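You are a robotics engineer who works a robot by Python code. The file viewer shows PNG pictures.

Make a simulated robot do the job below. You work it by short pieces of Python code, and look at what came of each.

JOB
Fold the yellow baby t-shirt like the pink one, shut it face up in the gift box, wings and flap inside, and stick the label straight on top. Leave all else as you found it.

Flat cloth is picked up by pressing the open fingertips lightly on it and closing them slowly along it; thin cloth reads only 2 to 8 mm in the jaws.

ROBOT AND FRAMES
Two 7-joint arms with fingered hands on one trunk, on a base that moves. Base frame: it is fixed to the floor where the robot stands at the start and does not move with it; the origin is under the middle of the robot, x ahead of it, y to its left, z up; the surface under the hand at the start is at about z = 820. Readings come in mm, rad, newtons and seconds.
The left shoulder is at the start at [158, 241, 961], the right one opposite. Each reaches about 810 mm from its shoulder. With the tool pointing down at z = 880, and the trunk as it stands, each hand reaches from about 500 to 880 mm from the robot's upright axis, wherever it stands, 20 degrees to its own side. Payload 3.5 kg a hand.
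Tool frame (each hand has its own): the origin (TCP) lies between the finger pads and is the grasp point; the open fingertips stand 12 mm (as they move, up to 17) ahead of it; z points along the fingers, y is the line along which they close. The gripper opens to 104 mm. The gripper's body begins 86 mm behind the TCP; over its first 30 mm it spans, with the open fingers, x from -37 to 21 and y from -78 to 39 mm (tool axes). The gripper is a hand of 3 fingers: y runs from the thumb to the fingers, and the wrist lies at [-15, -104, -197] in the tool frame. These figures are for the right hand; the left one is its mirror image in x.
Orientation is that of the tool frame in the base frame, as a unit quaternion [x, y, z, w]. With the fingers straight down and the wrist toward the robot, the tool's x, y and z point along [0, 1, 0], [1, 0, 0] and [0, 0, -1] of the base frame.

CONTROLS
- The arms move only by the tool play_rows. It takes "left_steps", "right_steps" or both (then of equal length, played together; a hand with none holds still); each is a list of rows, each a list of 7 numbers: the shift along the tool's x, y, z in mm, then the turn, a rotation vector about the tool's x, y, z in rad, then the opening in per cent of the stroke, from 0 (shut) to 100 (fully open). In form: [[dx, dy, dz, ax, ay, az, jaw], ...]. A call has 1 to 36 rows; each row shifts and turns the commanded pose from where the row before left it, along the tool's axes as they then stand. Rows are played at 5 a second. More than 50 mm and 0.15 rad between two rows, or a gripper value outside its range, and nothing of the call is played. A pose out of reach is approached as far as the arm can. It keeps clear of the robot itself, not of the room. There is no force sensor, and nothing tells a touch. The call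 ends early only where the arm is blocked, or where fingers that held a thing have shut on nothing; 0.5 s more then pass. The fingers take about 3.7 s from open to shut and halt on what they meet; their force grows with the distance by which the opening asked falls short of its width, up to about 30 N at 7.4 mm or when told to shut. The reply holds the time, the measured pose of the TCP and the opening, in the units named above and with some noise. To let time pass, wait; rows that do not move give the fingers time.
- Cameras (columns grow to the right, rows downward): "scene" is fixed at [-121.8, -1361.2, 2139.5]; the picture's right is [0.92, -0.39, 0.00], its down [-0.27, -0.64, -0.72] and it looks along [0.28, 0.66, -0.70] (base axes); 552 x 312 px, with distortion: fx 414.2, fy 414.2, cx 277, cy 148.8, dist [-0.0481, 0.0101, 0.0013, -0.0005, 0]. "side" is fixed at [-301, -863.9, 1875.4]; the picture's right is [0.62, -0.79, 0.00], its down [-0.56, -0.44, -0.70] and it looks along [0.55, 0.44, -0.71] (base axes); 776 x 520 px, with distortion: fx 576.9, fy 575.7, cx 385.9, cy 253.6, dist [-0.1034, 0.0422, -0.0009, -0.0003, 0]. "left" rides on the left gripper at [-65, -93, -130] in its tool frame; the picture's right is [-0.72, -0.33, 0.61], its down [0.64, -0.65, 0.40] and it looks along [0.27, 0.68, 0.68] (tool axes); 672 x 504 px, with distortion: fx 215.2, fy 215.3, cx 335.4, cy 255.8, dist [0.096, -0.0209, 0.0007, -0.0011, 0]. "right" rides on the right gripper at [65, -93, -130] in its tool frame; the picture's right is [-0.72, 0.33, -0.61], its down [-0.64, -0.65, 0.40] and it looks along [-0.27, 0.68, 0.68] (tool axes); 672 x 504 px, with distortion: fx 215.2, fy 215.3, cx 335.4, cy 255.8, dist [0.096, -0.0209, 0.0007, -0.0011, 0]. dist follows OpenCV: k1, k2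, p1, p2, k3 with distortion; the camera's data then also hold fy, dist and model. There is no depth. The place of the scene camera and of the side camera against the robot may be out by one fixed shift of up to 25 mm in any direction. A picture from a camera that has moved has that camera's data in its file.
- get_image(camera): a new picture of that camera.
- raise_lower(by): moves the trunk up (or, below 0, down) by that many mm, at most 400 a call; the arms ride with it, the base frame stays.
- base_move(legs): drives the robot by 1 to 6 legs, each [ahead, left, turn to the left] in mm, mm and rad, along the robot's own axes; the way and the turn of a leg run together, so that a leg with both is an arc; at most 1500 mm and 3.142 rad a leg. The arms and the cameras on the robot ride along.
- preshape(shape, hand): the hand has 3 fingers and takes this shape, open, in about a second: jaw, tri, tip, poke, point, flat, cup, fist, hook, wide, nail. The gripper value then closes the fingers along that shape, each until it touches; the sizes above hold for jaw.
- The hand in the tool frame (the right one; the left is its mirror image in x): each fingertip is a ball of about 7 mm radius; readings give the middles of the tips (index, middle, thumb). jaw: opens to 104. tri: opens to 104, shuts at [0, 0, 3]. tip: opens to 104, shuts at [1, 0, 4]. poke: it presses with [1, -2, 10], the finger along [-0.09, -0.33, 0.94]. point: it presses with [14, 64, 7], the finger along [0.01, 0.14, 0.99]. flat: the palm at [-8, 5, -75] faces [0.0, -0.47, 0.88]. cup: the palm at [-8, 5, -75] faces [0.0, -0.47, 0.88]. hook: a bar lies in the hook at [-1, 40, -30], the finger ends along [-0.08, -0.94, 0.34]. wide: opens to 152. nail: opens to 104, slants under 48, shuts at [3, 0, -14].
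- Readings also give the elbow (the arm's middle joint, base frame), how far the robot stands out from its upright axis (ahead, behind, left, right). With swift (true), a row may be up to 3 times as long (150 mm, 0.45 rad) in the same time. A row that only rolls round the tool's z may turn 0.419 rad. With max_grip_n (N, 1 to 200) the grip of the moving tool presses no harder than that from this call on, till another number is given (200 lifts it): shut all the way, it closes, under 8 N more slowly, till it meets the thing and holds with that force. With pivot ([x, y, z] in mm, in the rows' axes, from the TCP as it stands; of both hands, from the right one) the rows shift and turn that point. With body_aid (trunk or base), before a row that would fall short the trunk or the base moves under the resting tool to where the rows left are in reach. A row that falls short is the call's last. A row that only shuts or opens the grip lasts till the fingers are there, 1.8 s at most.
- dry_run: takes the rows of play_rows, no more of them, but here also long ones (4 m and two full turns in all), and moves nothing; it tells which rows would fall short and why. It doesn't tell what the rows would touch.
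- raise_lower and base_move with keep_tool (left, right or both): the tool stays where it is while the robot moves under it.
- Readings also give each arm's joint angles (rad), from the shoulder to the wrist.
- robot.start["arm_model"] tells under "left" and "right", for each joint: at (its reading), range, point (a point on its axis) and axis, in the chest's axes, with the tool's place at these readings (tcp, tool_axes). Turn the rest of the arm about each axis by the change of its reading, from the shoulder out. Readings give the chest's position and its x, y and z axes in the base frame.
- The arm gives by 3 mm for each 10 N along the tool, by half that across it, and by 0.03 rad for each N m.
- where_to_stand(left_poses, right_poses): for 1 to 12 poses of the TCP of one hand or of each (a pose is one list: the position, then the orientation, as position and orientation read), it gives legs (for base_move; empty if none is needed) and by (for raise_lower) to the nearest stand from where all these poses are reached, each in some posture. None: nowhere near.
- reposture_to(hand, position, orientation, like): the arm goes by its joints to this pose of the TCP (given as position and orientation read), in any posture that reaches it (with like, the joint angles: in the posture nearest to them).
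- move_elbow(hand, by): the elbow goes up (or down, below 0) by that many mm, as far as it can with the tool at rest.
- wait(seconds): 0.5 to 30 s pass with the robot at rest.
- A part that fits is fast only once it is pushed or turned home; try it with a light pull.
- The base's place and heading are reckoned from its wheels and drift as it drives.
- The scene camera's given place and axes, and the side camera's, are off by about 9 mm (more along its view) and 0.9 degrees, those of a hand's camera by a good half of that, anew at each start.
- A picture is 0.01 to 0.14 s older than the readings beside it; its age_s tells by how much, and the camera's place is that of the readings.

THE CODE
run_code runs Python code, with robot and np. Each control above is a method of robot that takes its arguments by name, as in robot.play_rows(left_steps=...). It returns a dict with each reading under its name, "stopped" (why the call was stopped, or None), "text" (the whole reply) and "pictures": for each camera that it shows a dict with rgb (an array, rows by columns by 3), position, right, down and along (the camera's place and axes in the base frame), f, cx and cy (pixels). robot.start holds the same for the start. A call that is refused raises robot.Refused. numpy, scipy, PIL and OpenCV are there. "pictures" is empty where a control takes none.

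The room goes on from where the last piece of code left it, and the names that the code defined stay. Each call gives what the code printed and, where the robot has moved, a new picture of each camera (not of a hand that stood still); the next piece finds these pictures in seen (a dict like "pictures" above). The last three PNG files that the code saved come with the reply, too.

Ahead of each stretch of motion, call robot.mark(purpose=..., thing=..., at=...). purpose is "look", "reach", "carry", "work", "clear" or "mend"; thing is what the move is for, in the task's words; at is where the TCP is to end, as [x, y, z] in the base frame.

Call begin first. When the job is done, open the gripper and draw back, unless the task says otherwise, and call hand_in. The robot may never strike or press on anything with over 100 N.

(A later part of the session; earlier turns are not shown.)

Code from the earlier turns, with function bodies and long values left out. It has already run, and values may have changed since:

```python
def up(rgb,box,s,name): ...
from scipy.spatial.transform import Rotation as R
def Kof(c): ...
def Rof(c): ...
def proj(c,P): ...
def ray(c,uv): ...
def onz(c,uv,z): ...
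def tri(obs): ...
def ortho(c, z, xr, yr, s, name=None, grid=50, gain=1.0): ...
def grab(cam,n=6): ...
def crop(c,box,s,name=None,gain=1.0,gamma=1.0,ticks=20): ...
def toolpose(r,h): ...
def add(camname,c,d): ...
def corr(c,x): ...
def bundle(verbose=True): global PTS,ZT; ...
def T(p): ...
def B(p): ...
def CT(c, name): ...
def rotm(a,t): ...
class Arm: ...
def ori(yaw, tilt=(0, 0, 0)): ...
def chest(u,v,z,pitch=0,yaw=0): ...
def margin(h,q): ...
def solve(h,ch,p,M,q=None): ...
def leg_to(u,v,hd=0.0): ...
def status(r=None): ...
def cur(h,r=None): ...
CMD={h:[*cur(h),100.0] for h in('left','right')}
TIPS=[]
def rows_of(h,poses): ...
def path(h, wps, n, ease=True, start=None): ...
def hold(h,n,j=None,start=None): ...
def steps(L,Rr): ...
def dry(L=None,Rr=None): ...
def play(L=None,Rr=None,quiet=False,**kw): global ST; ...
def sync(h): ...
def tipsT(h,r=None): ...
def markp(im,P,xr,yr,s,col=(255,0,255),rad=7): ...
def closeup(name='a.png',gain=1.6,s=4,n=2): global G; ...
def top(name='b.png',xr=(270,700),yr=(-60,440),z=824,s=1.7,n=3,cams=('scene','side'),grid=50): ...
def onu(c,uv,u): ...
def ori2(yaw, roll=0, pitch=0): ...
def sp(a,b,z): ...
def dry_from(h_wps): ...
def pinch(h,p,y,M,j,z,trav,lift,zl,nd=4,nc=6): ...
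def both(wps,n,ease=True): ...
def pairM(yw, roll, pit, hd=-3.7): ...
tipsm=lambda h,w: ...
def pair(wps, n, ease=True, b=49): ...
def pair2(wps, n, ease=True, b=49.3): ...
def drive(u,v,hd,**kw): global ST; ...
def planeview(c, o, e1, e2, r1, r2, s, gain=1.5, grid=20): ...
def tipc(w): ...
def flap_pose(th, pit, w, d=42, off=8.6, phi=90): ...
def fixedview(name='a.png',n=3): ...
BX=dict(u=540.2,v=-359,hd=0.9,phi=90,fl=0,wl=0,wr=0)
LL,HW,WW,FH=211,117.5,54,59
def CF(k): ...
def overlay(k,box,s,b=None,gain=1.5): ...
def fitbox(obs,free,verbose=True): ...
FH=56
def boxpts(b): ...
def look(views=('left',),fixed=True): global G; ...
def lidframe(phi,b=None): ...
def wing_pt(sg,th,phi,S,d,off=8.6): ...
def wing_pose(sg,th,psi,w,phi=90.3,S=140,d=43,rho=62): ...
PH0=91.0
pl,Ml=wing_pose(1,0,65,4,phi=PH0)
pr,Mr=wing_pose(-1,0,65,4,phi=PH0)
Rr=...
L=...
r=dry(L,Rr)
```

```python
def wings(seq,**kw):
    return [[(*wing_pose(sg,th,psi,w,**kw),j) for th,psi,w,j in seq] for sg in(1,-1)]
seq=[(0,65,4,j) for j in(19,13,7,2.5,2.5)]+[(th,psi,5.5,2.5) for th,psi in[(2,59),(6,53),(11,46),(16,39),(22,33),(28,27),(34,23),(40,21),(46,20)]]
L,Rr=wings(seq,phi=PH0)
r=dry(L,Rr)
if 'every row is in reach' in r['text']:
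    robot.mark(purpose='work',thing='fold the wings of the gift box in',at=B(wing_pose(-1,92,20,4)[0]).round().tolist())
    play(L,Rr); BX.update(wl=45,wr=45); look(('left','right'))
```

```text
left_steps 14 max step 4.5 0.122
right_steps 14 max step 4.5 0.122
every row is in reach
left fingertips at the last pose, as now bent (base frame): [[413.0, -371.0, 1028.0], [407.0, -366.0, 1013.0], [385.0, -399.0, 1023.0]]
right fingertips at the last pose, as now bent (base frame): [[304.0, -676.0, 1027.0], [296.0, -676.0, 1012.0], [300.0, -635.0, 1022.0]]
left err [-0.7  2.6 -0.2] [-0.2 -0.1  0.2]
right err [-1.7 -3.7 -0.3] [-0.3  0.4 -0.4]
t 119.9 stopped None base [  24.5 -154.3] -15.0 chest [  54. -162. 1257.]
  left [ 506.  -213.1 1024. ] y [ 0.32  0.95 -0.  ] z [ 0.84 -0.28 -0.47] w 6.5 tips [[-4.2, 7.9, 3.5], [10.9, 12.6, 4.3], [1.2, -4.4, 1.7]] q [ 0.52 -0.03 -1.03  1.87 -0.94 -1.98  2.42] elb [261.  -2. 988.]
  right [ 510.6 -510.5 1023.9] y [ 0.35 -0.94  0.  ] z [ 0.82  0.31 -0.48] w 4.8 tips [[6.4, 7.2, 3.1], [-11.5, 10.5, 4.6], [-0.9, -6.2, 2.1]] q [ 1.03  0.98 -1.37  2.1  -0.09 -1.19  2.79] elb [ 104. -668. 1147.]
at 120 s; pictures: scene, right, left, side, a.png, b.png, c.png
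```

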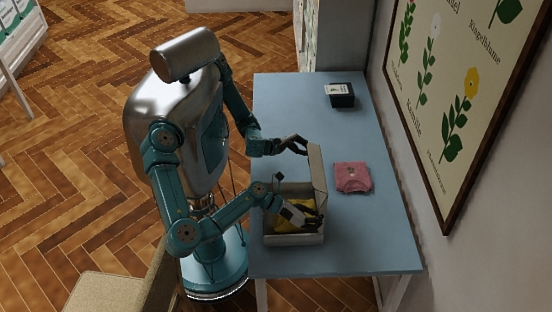

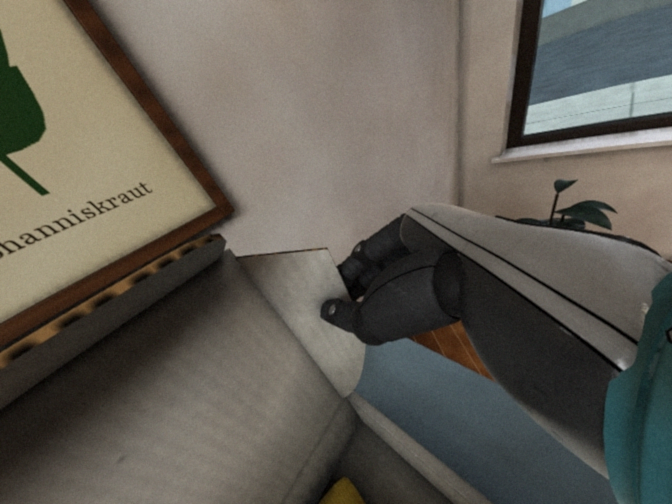

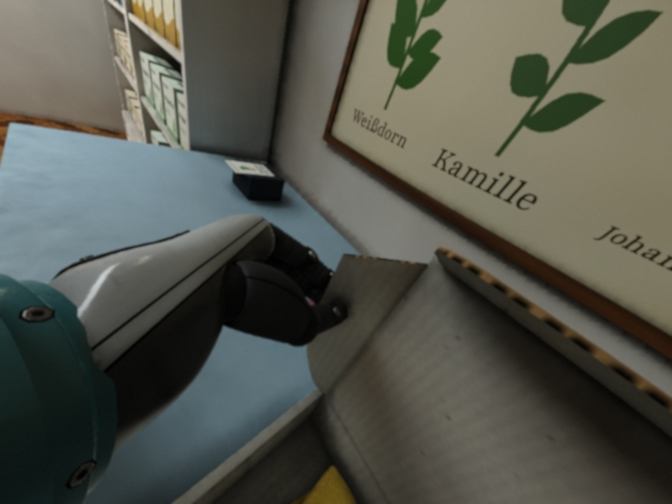

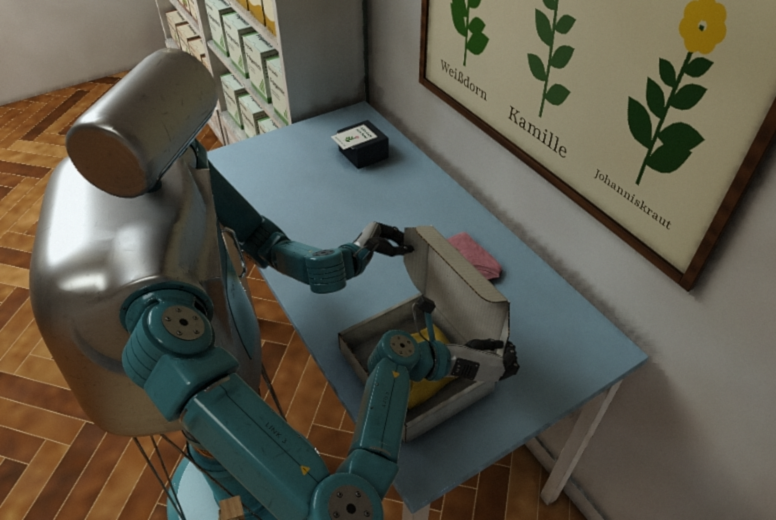

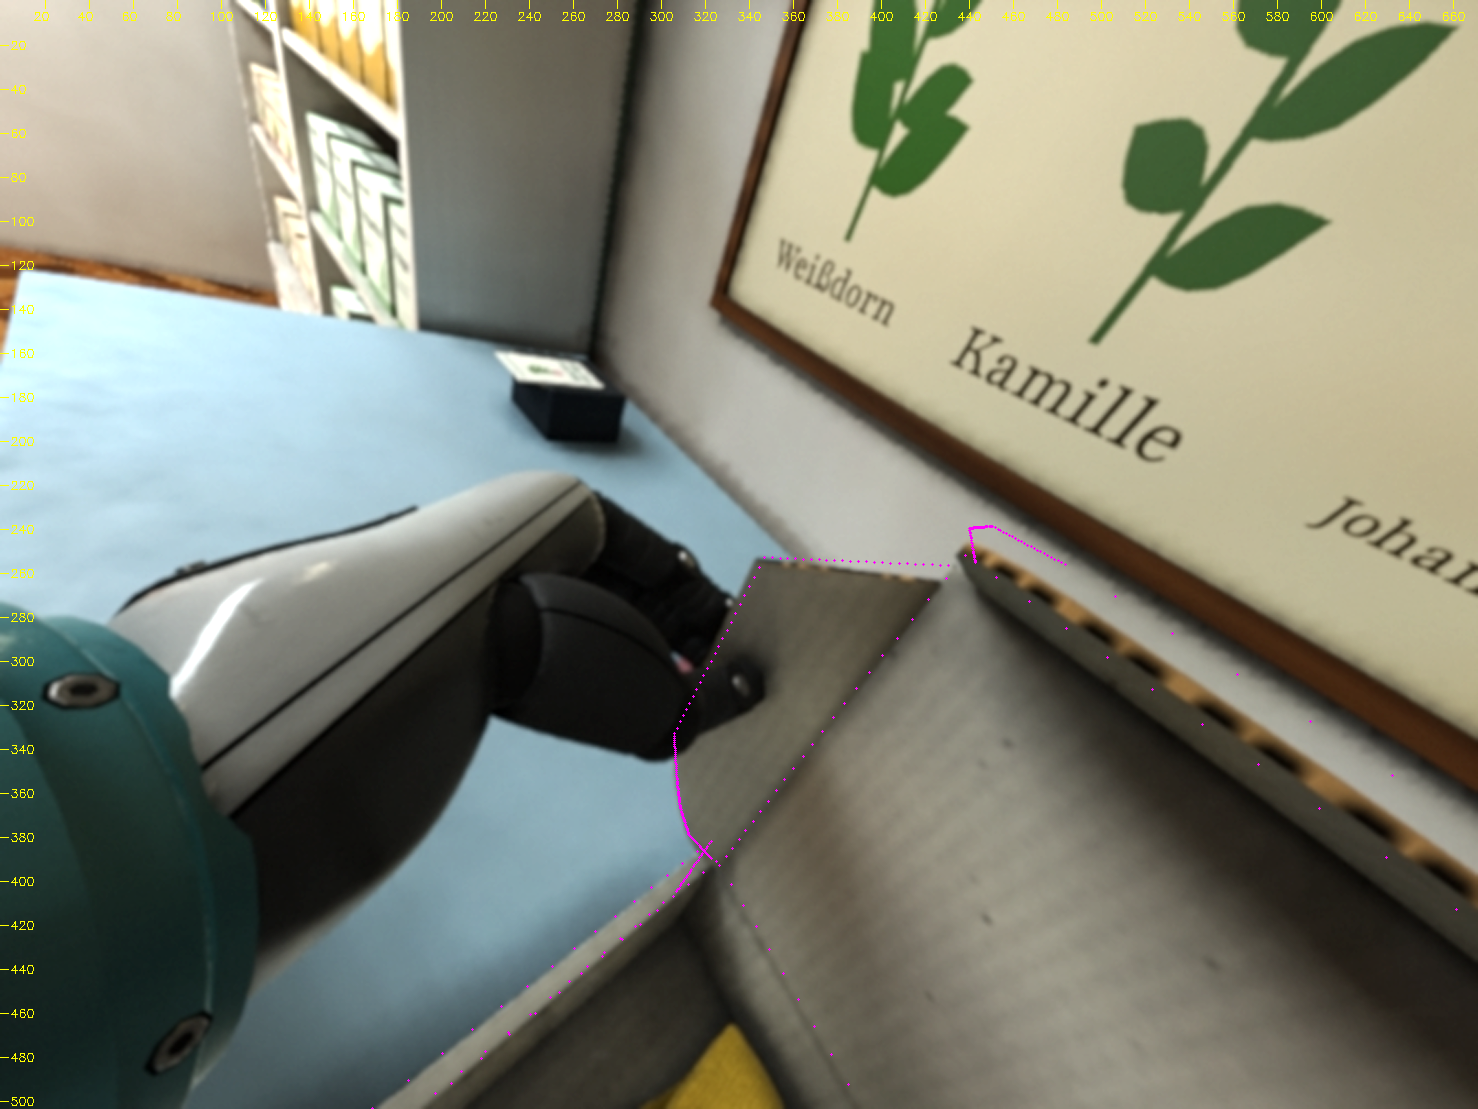

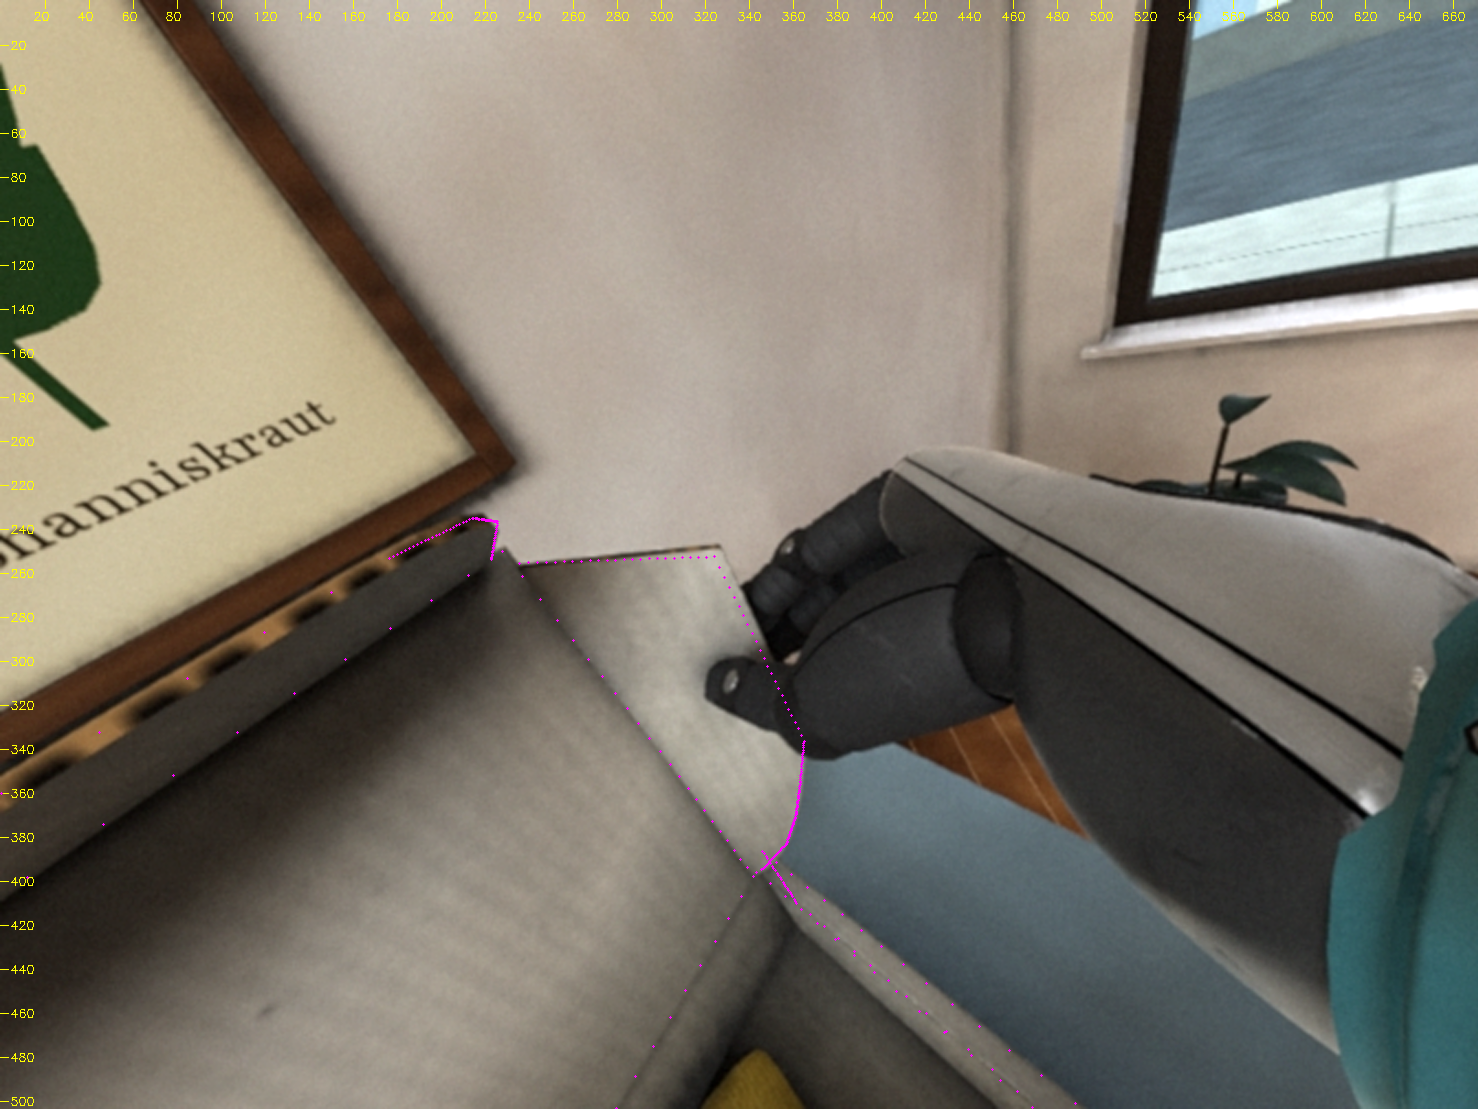

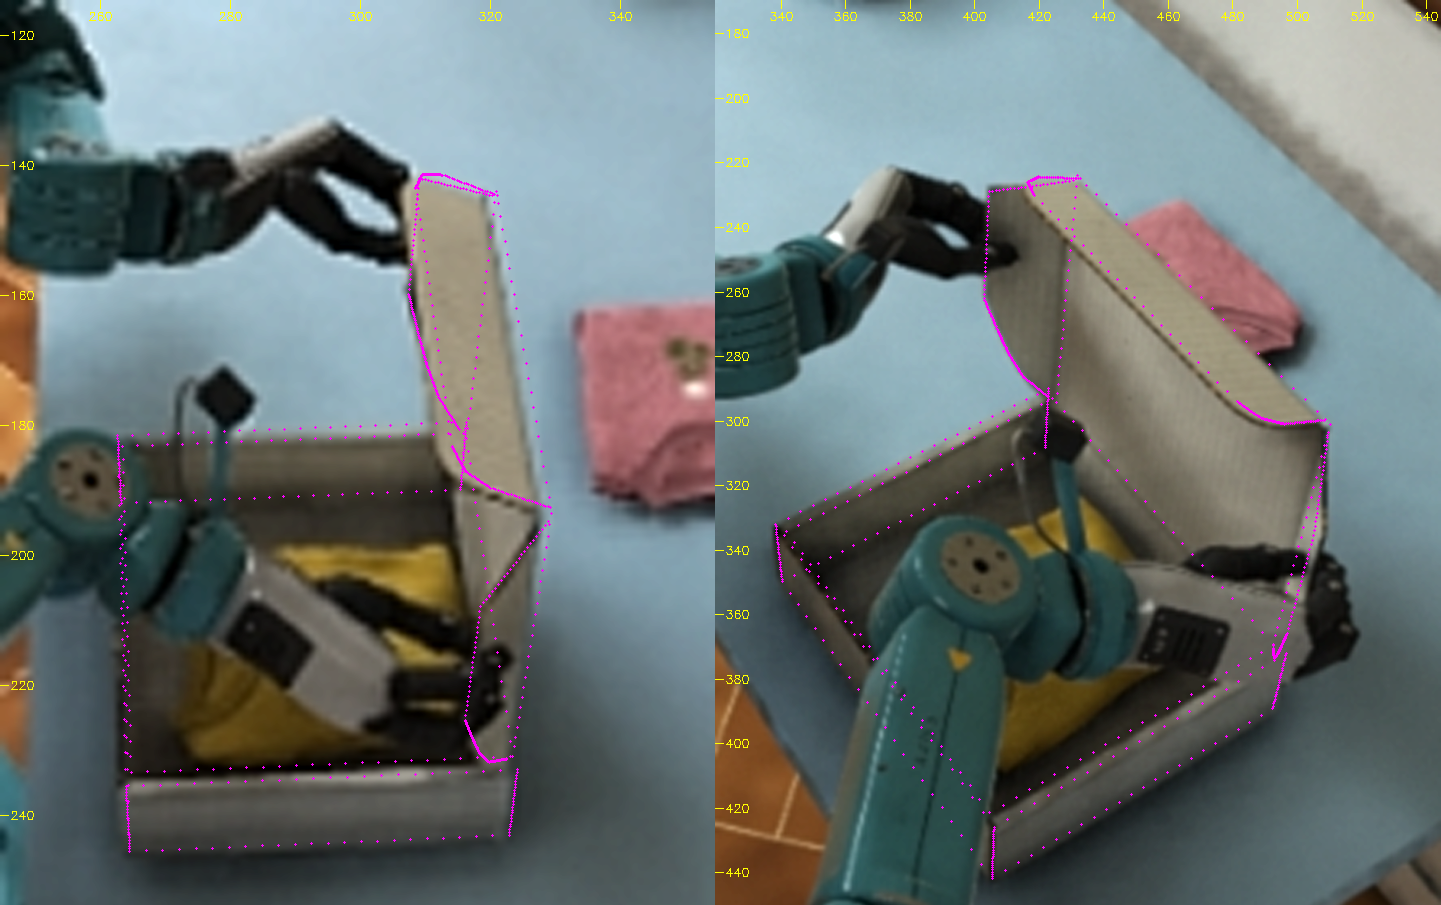

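```python
status()
print(BX)
look
```

```text
t 119.9 stopped None base [  24.5 -154.3] -15.0 chest [  54. -162. 1257.]
  left [ 506.  -213.1 1024. ] y [ 0.32  0.95 -0.  ] z [ 0.84 -0.28 -0.47] w 6.5 tips [[-4.2, 7.9, 3.5], [10.9, 12.6, 4.3], [1.2, -4.4, 1.7]] q [ 0.52 -0.03 -1.03  1.87 -0.94 -1.98  2.42] elb [261.  -2. 988.]
  right [ 510.6 -510.5 1023.9] y [ 0.35 -0.94  0.  ] z [ 0.82  0.31 -0.48] w 4.8 tips [[6.4, 7.2, 3.1], [-11.5, 10.5, 4.6], [-0.9, -6.2, 2.1]] q [ 1.03  0.98 -1.37  2.1  -0.09 -1.19  2.79] elb [ 104. -668. 1147.]
{'u': 538.4553462347134, 'v': -360.69644448494824, 'hd': 1.08705947342382, 'phi': 91.33307036101823, 'fl': 62.666154182227345, 'wl': 45, 'wr': 45}
at 120 s; pictures: none, as the robot has not moved
```

```python
look(('left','right'))
```

```text
at 120 s; pictures: a.png, b.png, c.png
```

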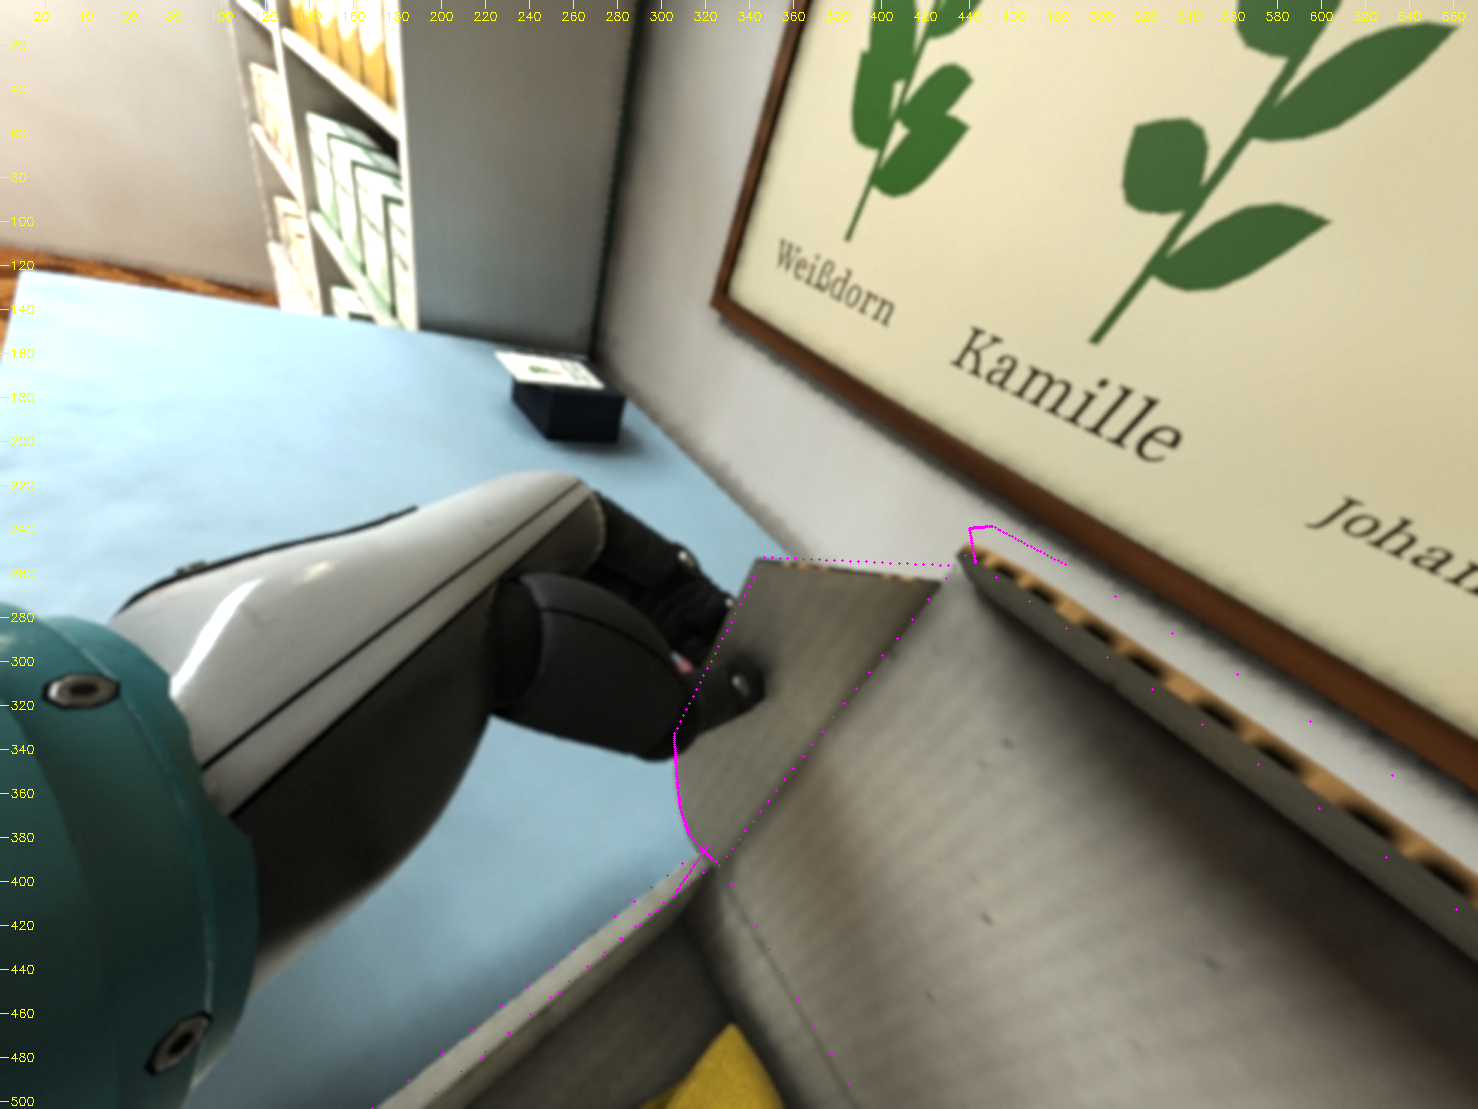

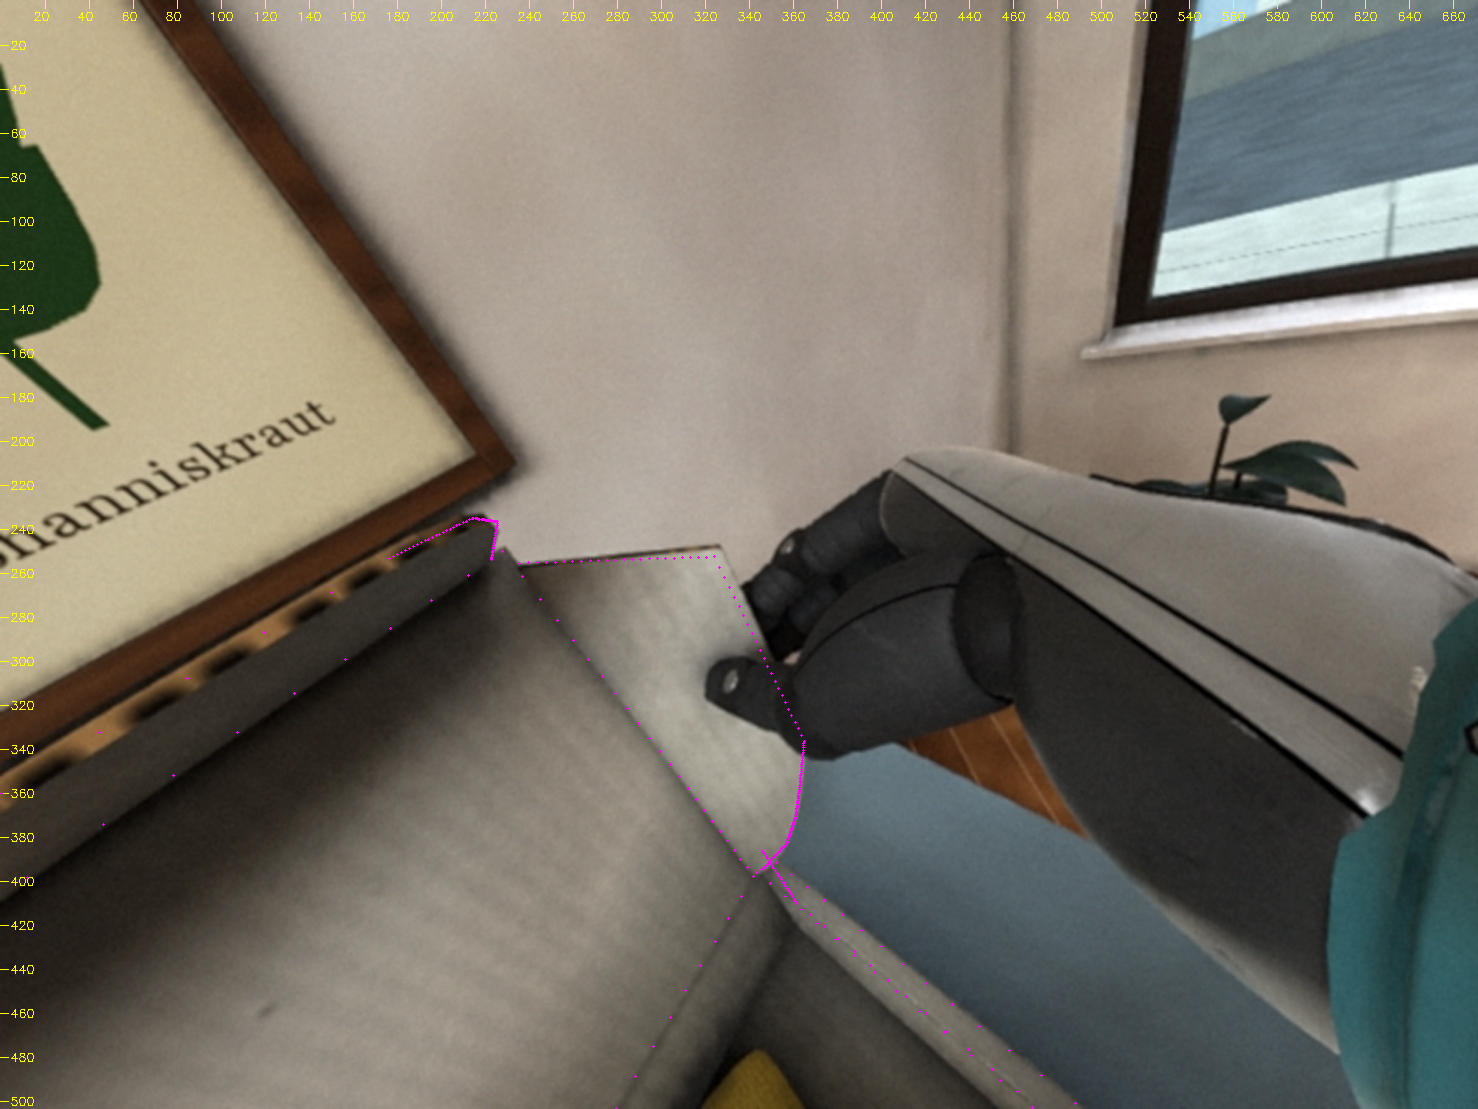

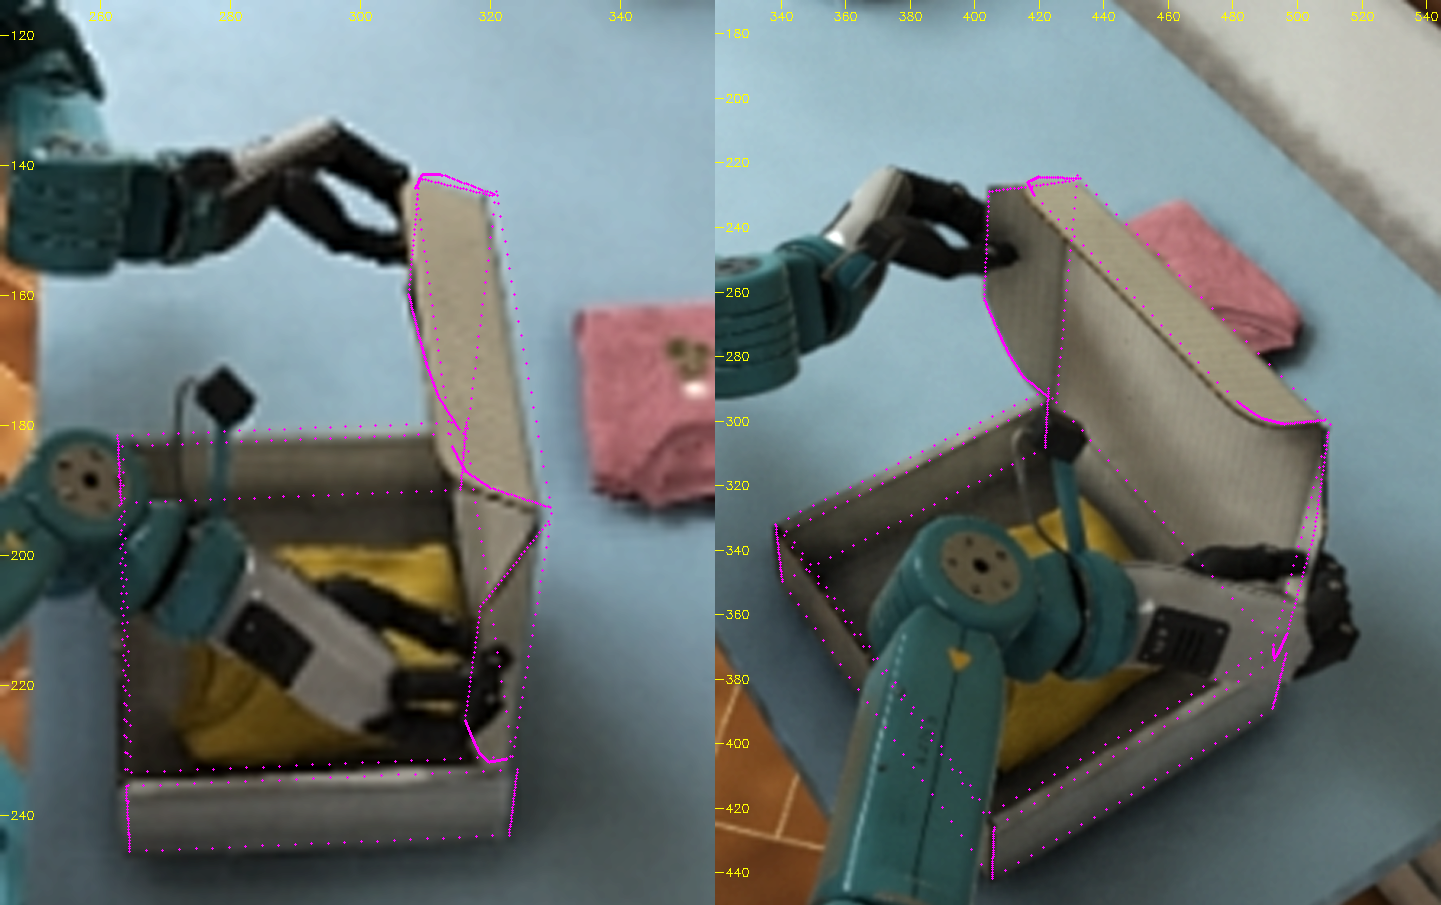

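```python
print(HW,LL,WW,FH,PH0)
def lidco(p,phi=None):
    H,s,n,y,Rb=lidframe(phi or BX['phi']); q=np.array(p)-H
    return np.array([q@s,q@n,q@y])
for h in('left','right'):
    print(h,[lidco(t).round(1) for t in tipsT(h)], 'cmd',lidco(CMD[h][0]).round(1),'cur',lidco(cur(h)[0]).round(1))
seen_w={}
for h,sh,w,t in TIPS:
    if sh=='jaw': seen_w[(h,round(w/4))]=(round(w,1),np.round(t,1).tolist())
for k in sorted(seen_w): print(k[0],seen_w[k])
```

```text
117.5 211 54 56 91.0
left [array([143.5,  25.6, 153.9]), array([129.7,  29.6, 160.4]), array([139.4,  33.5, 143.7])] cmd [141.5  32.3 145.5] cur [141.3  32.9 148.2]
right [array([ 145.5,   26.3, -154. ]), array([ 128.9,   31.6, -159.6]), array([ 139.3,   34.7, -142.9])] cmd [ 141.5   32.3 -145.5] cur [ 141.1   34.  -149.2]
left (1.4, [[-6.7, 9.9, 5.1], [11.0, 7.7, 3.3], [-2.3, -7.6, 2.9]])
left (5.3, [[-6.1, 10.3, 4.7], [10.7, 9.3, 4.4], [-2.7, -9.1, 2.8]])
left (6.5, [[-4.2, 7.9, 3.5], [10.9, 12.6, 4.3], [1.2, -4.4, 1.7]])
left (16.1, [[-5.8, 10.8, 3.1], [10.9, 14.2, 2.6], [-1.3, -11.1, 2.0]])
left (20.6, [[-6.4, 16.9, 3.9], [11.2, 16.6, 4.0], [-0.1, -18.7, 3.0]])
left (24.7, [[-6.0, 18.7, 3.9], [11.6, 19.1, 3.7], [-0.2, -20.0, 3.2]])
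left (28.8, [[-5.7, 20.9, 4.3], [11.4, 22.9, 3.1], [-0.2, -23.4, 3.3]])
left (31.9, [[-6.0, 23.3, 3.1], [10.9, 22.5, 4.3], [0.3, -23.9, 3.0]])
left (37.7, [[-5.8, 26.3, 4.1], [10.2, 26.3, 4.4], [0.7, -26.8, 2.7]])
left (41.5, [[-5.7, 26.7, 3.8], [11.5, 28.2, 3.8], [0.9, -27.7, 3.1]])
left (43.2, [[-6.0, 29.1, 3.7], [11.0, 27.6, 3.1], [0.2, -29.9, 3.3]])
right (0.2, [[5.9, 11.8, 4.7], [-12.0, 0.8, 0.4], [4.3, -2.0, 0.2]])
right (4.8, [[6.4, 7.2, 3.1], [-11.5, 10.5, 4.6], [-0.9, -6.2, 2.1]])
right (6.0, [[6.8, 11.1, 3.3], [-10.6, 10.8, 3.5], [1.2, -7.8, 2.3]])
right (11.8, [[6.6, 10.5, 2.1], [-11.1, 10.6, 2.5], [0.7, -6.3, 1.2]])
right (21.8, [[5.9, 19.3, 3.6], [-11.2, 18.3, 3.7], [0.8, -19.2, 3.6]])
right (24.7, [[5.4, 19.3, 4.0], [-11.1, 19.2, 4.2], [0.8, -19.8, 3.7]])
right (26.4, [[6.2, 19.2, 3.6], [-11.5, 20.7, 4.2], [-0.7, -20.9, 3.2]])
right (31.0, [[6.5, 23.0, 4.3], [-11.3, 22.9, 4.2], [-0.5, -22.4, 3.3]])
right (37.9, [[6.6, 26.2, 3.7], [-11.4, 26.1, 3.7], [0.7, -27.0, 3.1]])
right (40.3, [[5.9, 28.3, 4.0], [-11.3, 27.8, 4.5], [0.0, -27.6, 2.5]])
right (42.7, [[6.1, 29.3, 4.0], [-10.9, 27.5, 3.8], [-0.4, -30.6, 2.4]])
right (47.8, [[5.9, 31.7, 3.5], [-10.0, 29.7, 4.8], [-0.9, -34.4, 2.6]])
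right (53.5, [[6.5, 36.3, 3.8], [-11.2, 34.4, 3.7], [-0.9, -34.4, 2.6]])
at 120 s; pictures: none, as the robot has not moved
```

```python
def idx_tip(sg,w): return np.array([-sg*6.0,w/2+7,3.8])
def push_pose(sg,th,psi,w,phi=91,S=146,d=40,rho=62,press=0,down=0,lat=0):
    H,s,n,y,Rb=lidframe(phi); M=Rb@ori2(sg*(90-psi),-sg*rho)
    p=wing_pt(sg,th,phi,S,d)-sg*press*y-np.array([0,0,down])+lat*y
    return p-M@idx_tip(sg,w),M
for sg,h in((1,'left'),(-1,'right')):
    p,M=CMD[h][:2]; q=lidco(p+M@idx_tip(sg,5.5),91); print(h,q.round(1)); 
    a=abs(q[2])-HW; r=np.hypot(a,q[1]); print(' d',np.sqrt(r*r-8.6**2),'th',np.degrees(np.arctan2(q[1],a)+np.arcsin(8.6/r)))
seq=[(60,22,5.5,91,40),(72,24,5.5,91,38),(82,35,30,91,37),(90,55,38,91,35),(93,75,38,91,33),(95,90,38,91,31),(95,90,38,75,31),(95,90,38,60,31),(95,90,38,45,31),(95,90,38,28,31)]
P={h:[(*push_pose(sg,th,psi,w,phi,147.5,d),w) for th,psi,w,phi,d in seq] for sg,h in((1,'left'),(-1,'right'))}
dry_from(P)
print([ (j['range']) for j in robot.start['arm_model']['right']['joints']] if 'joints' in robot.start['arm_model']['right'] else robot.start['arm_model']['right'].keys())
```

```text
left [145.3  22.4 152.6]
 d 40.736825175714 th 44.47483999609862
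right [ 145.3   22.4 -152.6]
 d 40.73682517571407 th 44.474839996098815
every row is in reach
left fingertips at the last pose, as now bent (base frame): [[262.0, -357.0, 924.0], [268.0, -351.0, 908.0], [251.0, -348.0, 920.0]]
right fingertips at the last pose, as now bent (base frame): [[178.0, -590.0, 923.0], [179.0, -598.0, 908.0], [164.0, -589.0, 918.0]]
dict_keys(['at', 'range', 'point', 'axis', 'slides', 'tcp', 'tool_axes'])
at 120 s; pictures: scene, side
```

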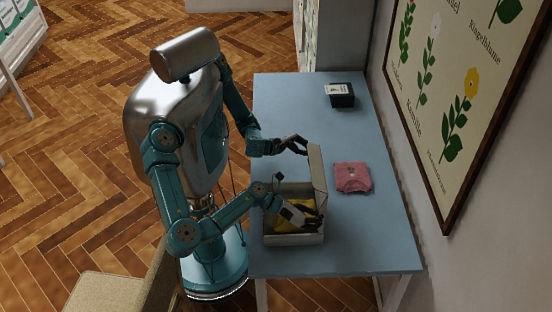

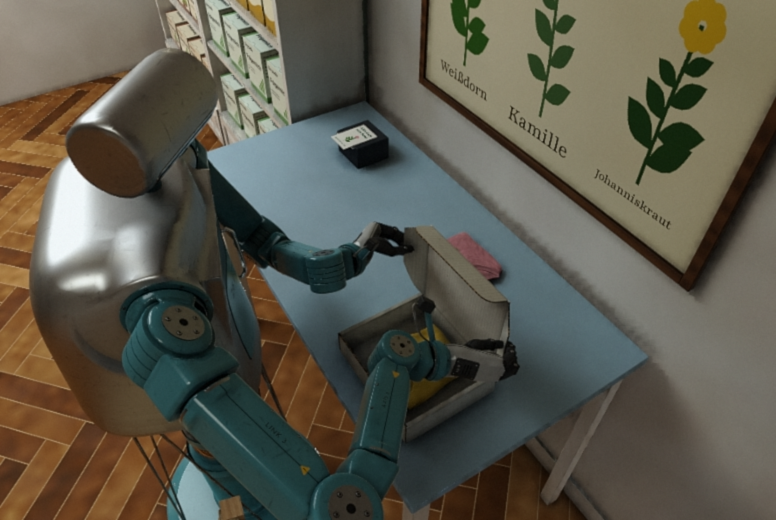

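```python
S0=145.3
W={h:[(*push_pose(sg,th,psi,5.5,91,S0,d,press=pr,down=dn),2.5) for th,psi,d,pr,dn in[(52,21,41,0.8,0.3),(60,22,41,1.6,0.6),(68,23,40.5,2.4,0.8),(75,24,40,3,1)]] for sg,h in((1,'left'),(-1,'right'))}
L=path('left',W['left'],7);Rr=path('right',W['right'],7)
r=dry(L,Rr)
if 'every row is in reach' in r['text']:
    robot.mark(purpose='work',thing='wings of the gift box',at=B(Rr[-1][0]).round().tolist())
    play(L,Rr,max_grip_n=18)
    BX['wl']=BX['wr']=75
    for h in('left','right'): print(h,[lidco(t,91).round(1) for t in tipsT(h)])
    look(('left','right'))
```

```text
left_steps 7 max step 4.3 0.012
right_steps 7 max step 4.3 0.012
every row is in reach
left fingertips at the last pose, as now bent (base frame): [[385.0, -393.0, 1027.0], [383.0, -385.0, 1011.0], [373.0, -399.0, 1023.0]]
right fingertips at the last pose, as now bent (base frame): [[296.0, -640.0, 1027.0], [289.0, -645.0, 1011.0], [292.0, -628.0, 1022.0]]
left err [-1.   2.2 -0.2] [-0.   0.2  0.4]
right err [-1.4 -3.4 -0.3] [-0.1  0.4 -0.8]
t 122.2 stopped None base [  24.4 -154.2] -15.0 chest [  54. -162. 1257.]
  left [ 491.6 -232.6 1023.2] y [ 0.38  0.92 -0.  ] z [ 0.81 -0.34 -0.47] w 5.8 tips [[-6.7, 7.7, 3.3], [11.1, 7.8, 2.1], [-2.1, -5.7, 1.6]] q [ 0.54 -0.03 -1.09  1.88 -0.9  -1.99  2.42] elb [263.  -5. 990.]
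  right [ 496.  -491.6 1023.1] y [ 0.41 -0.91 -0.  ] z [ 0.8   0.36 -0.48] w 6.0 tips [[6.4, 7.2, 3.1], [-10.9, 6.5, 2.1], [0.9, -7.1, 1.9]] q [ 0.96  1.   -1.31  2.16 -0.11 -1.16  2.74] elb [  92. -668. 1140.]
left [array([144.9,  38.3, 133.6]), array([129.6,  46.7, 137.5]), array([141.5,  47. , 122.8])]
right [array([ 144.6,   39.3, -134.4]), array([ 129.7,   47.7, -137.4]), array([ 140.2,   48.3, -122.7])]
at 122 s; pictures: scene, right, left, side, a.png, b.png, c.png
```

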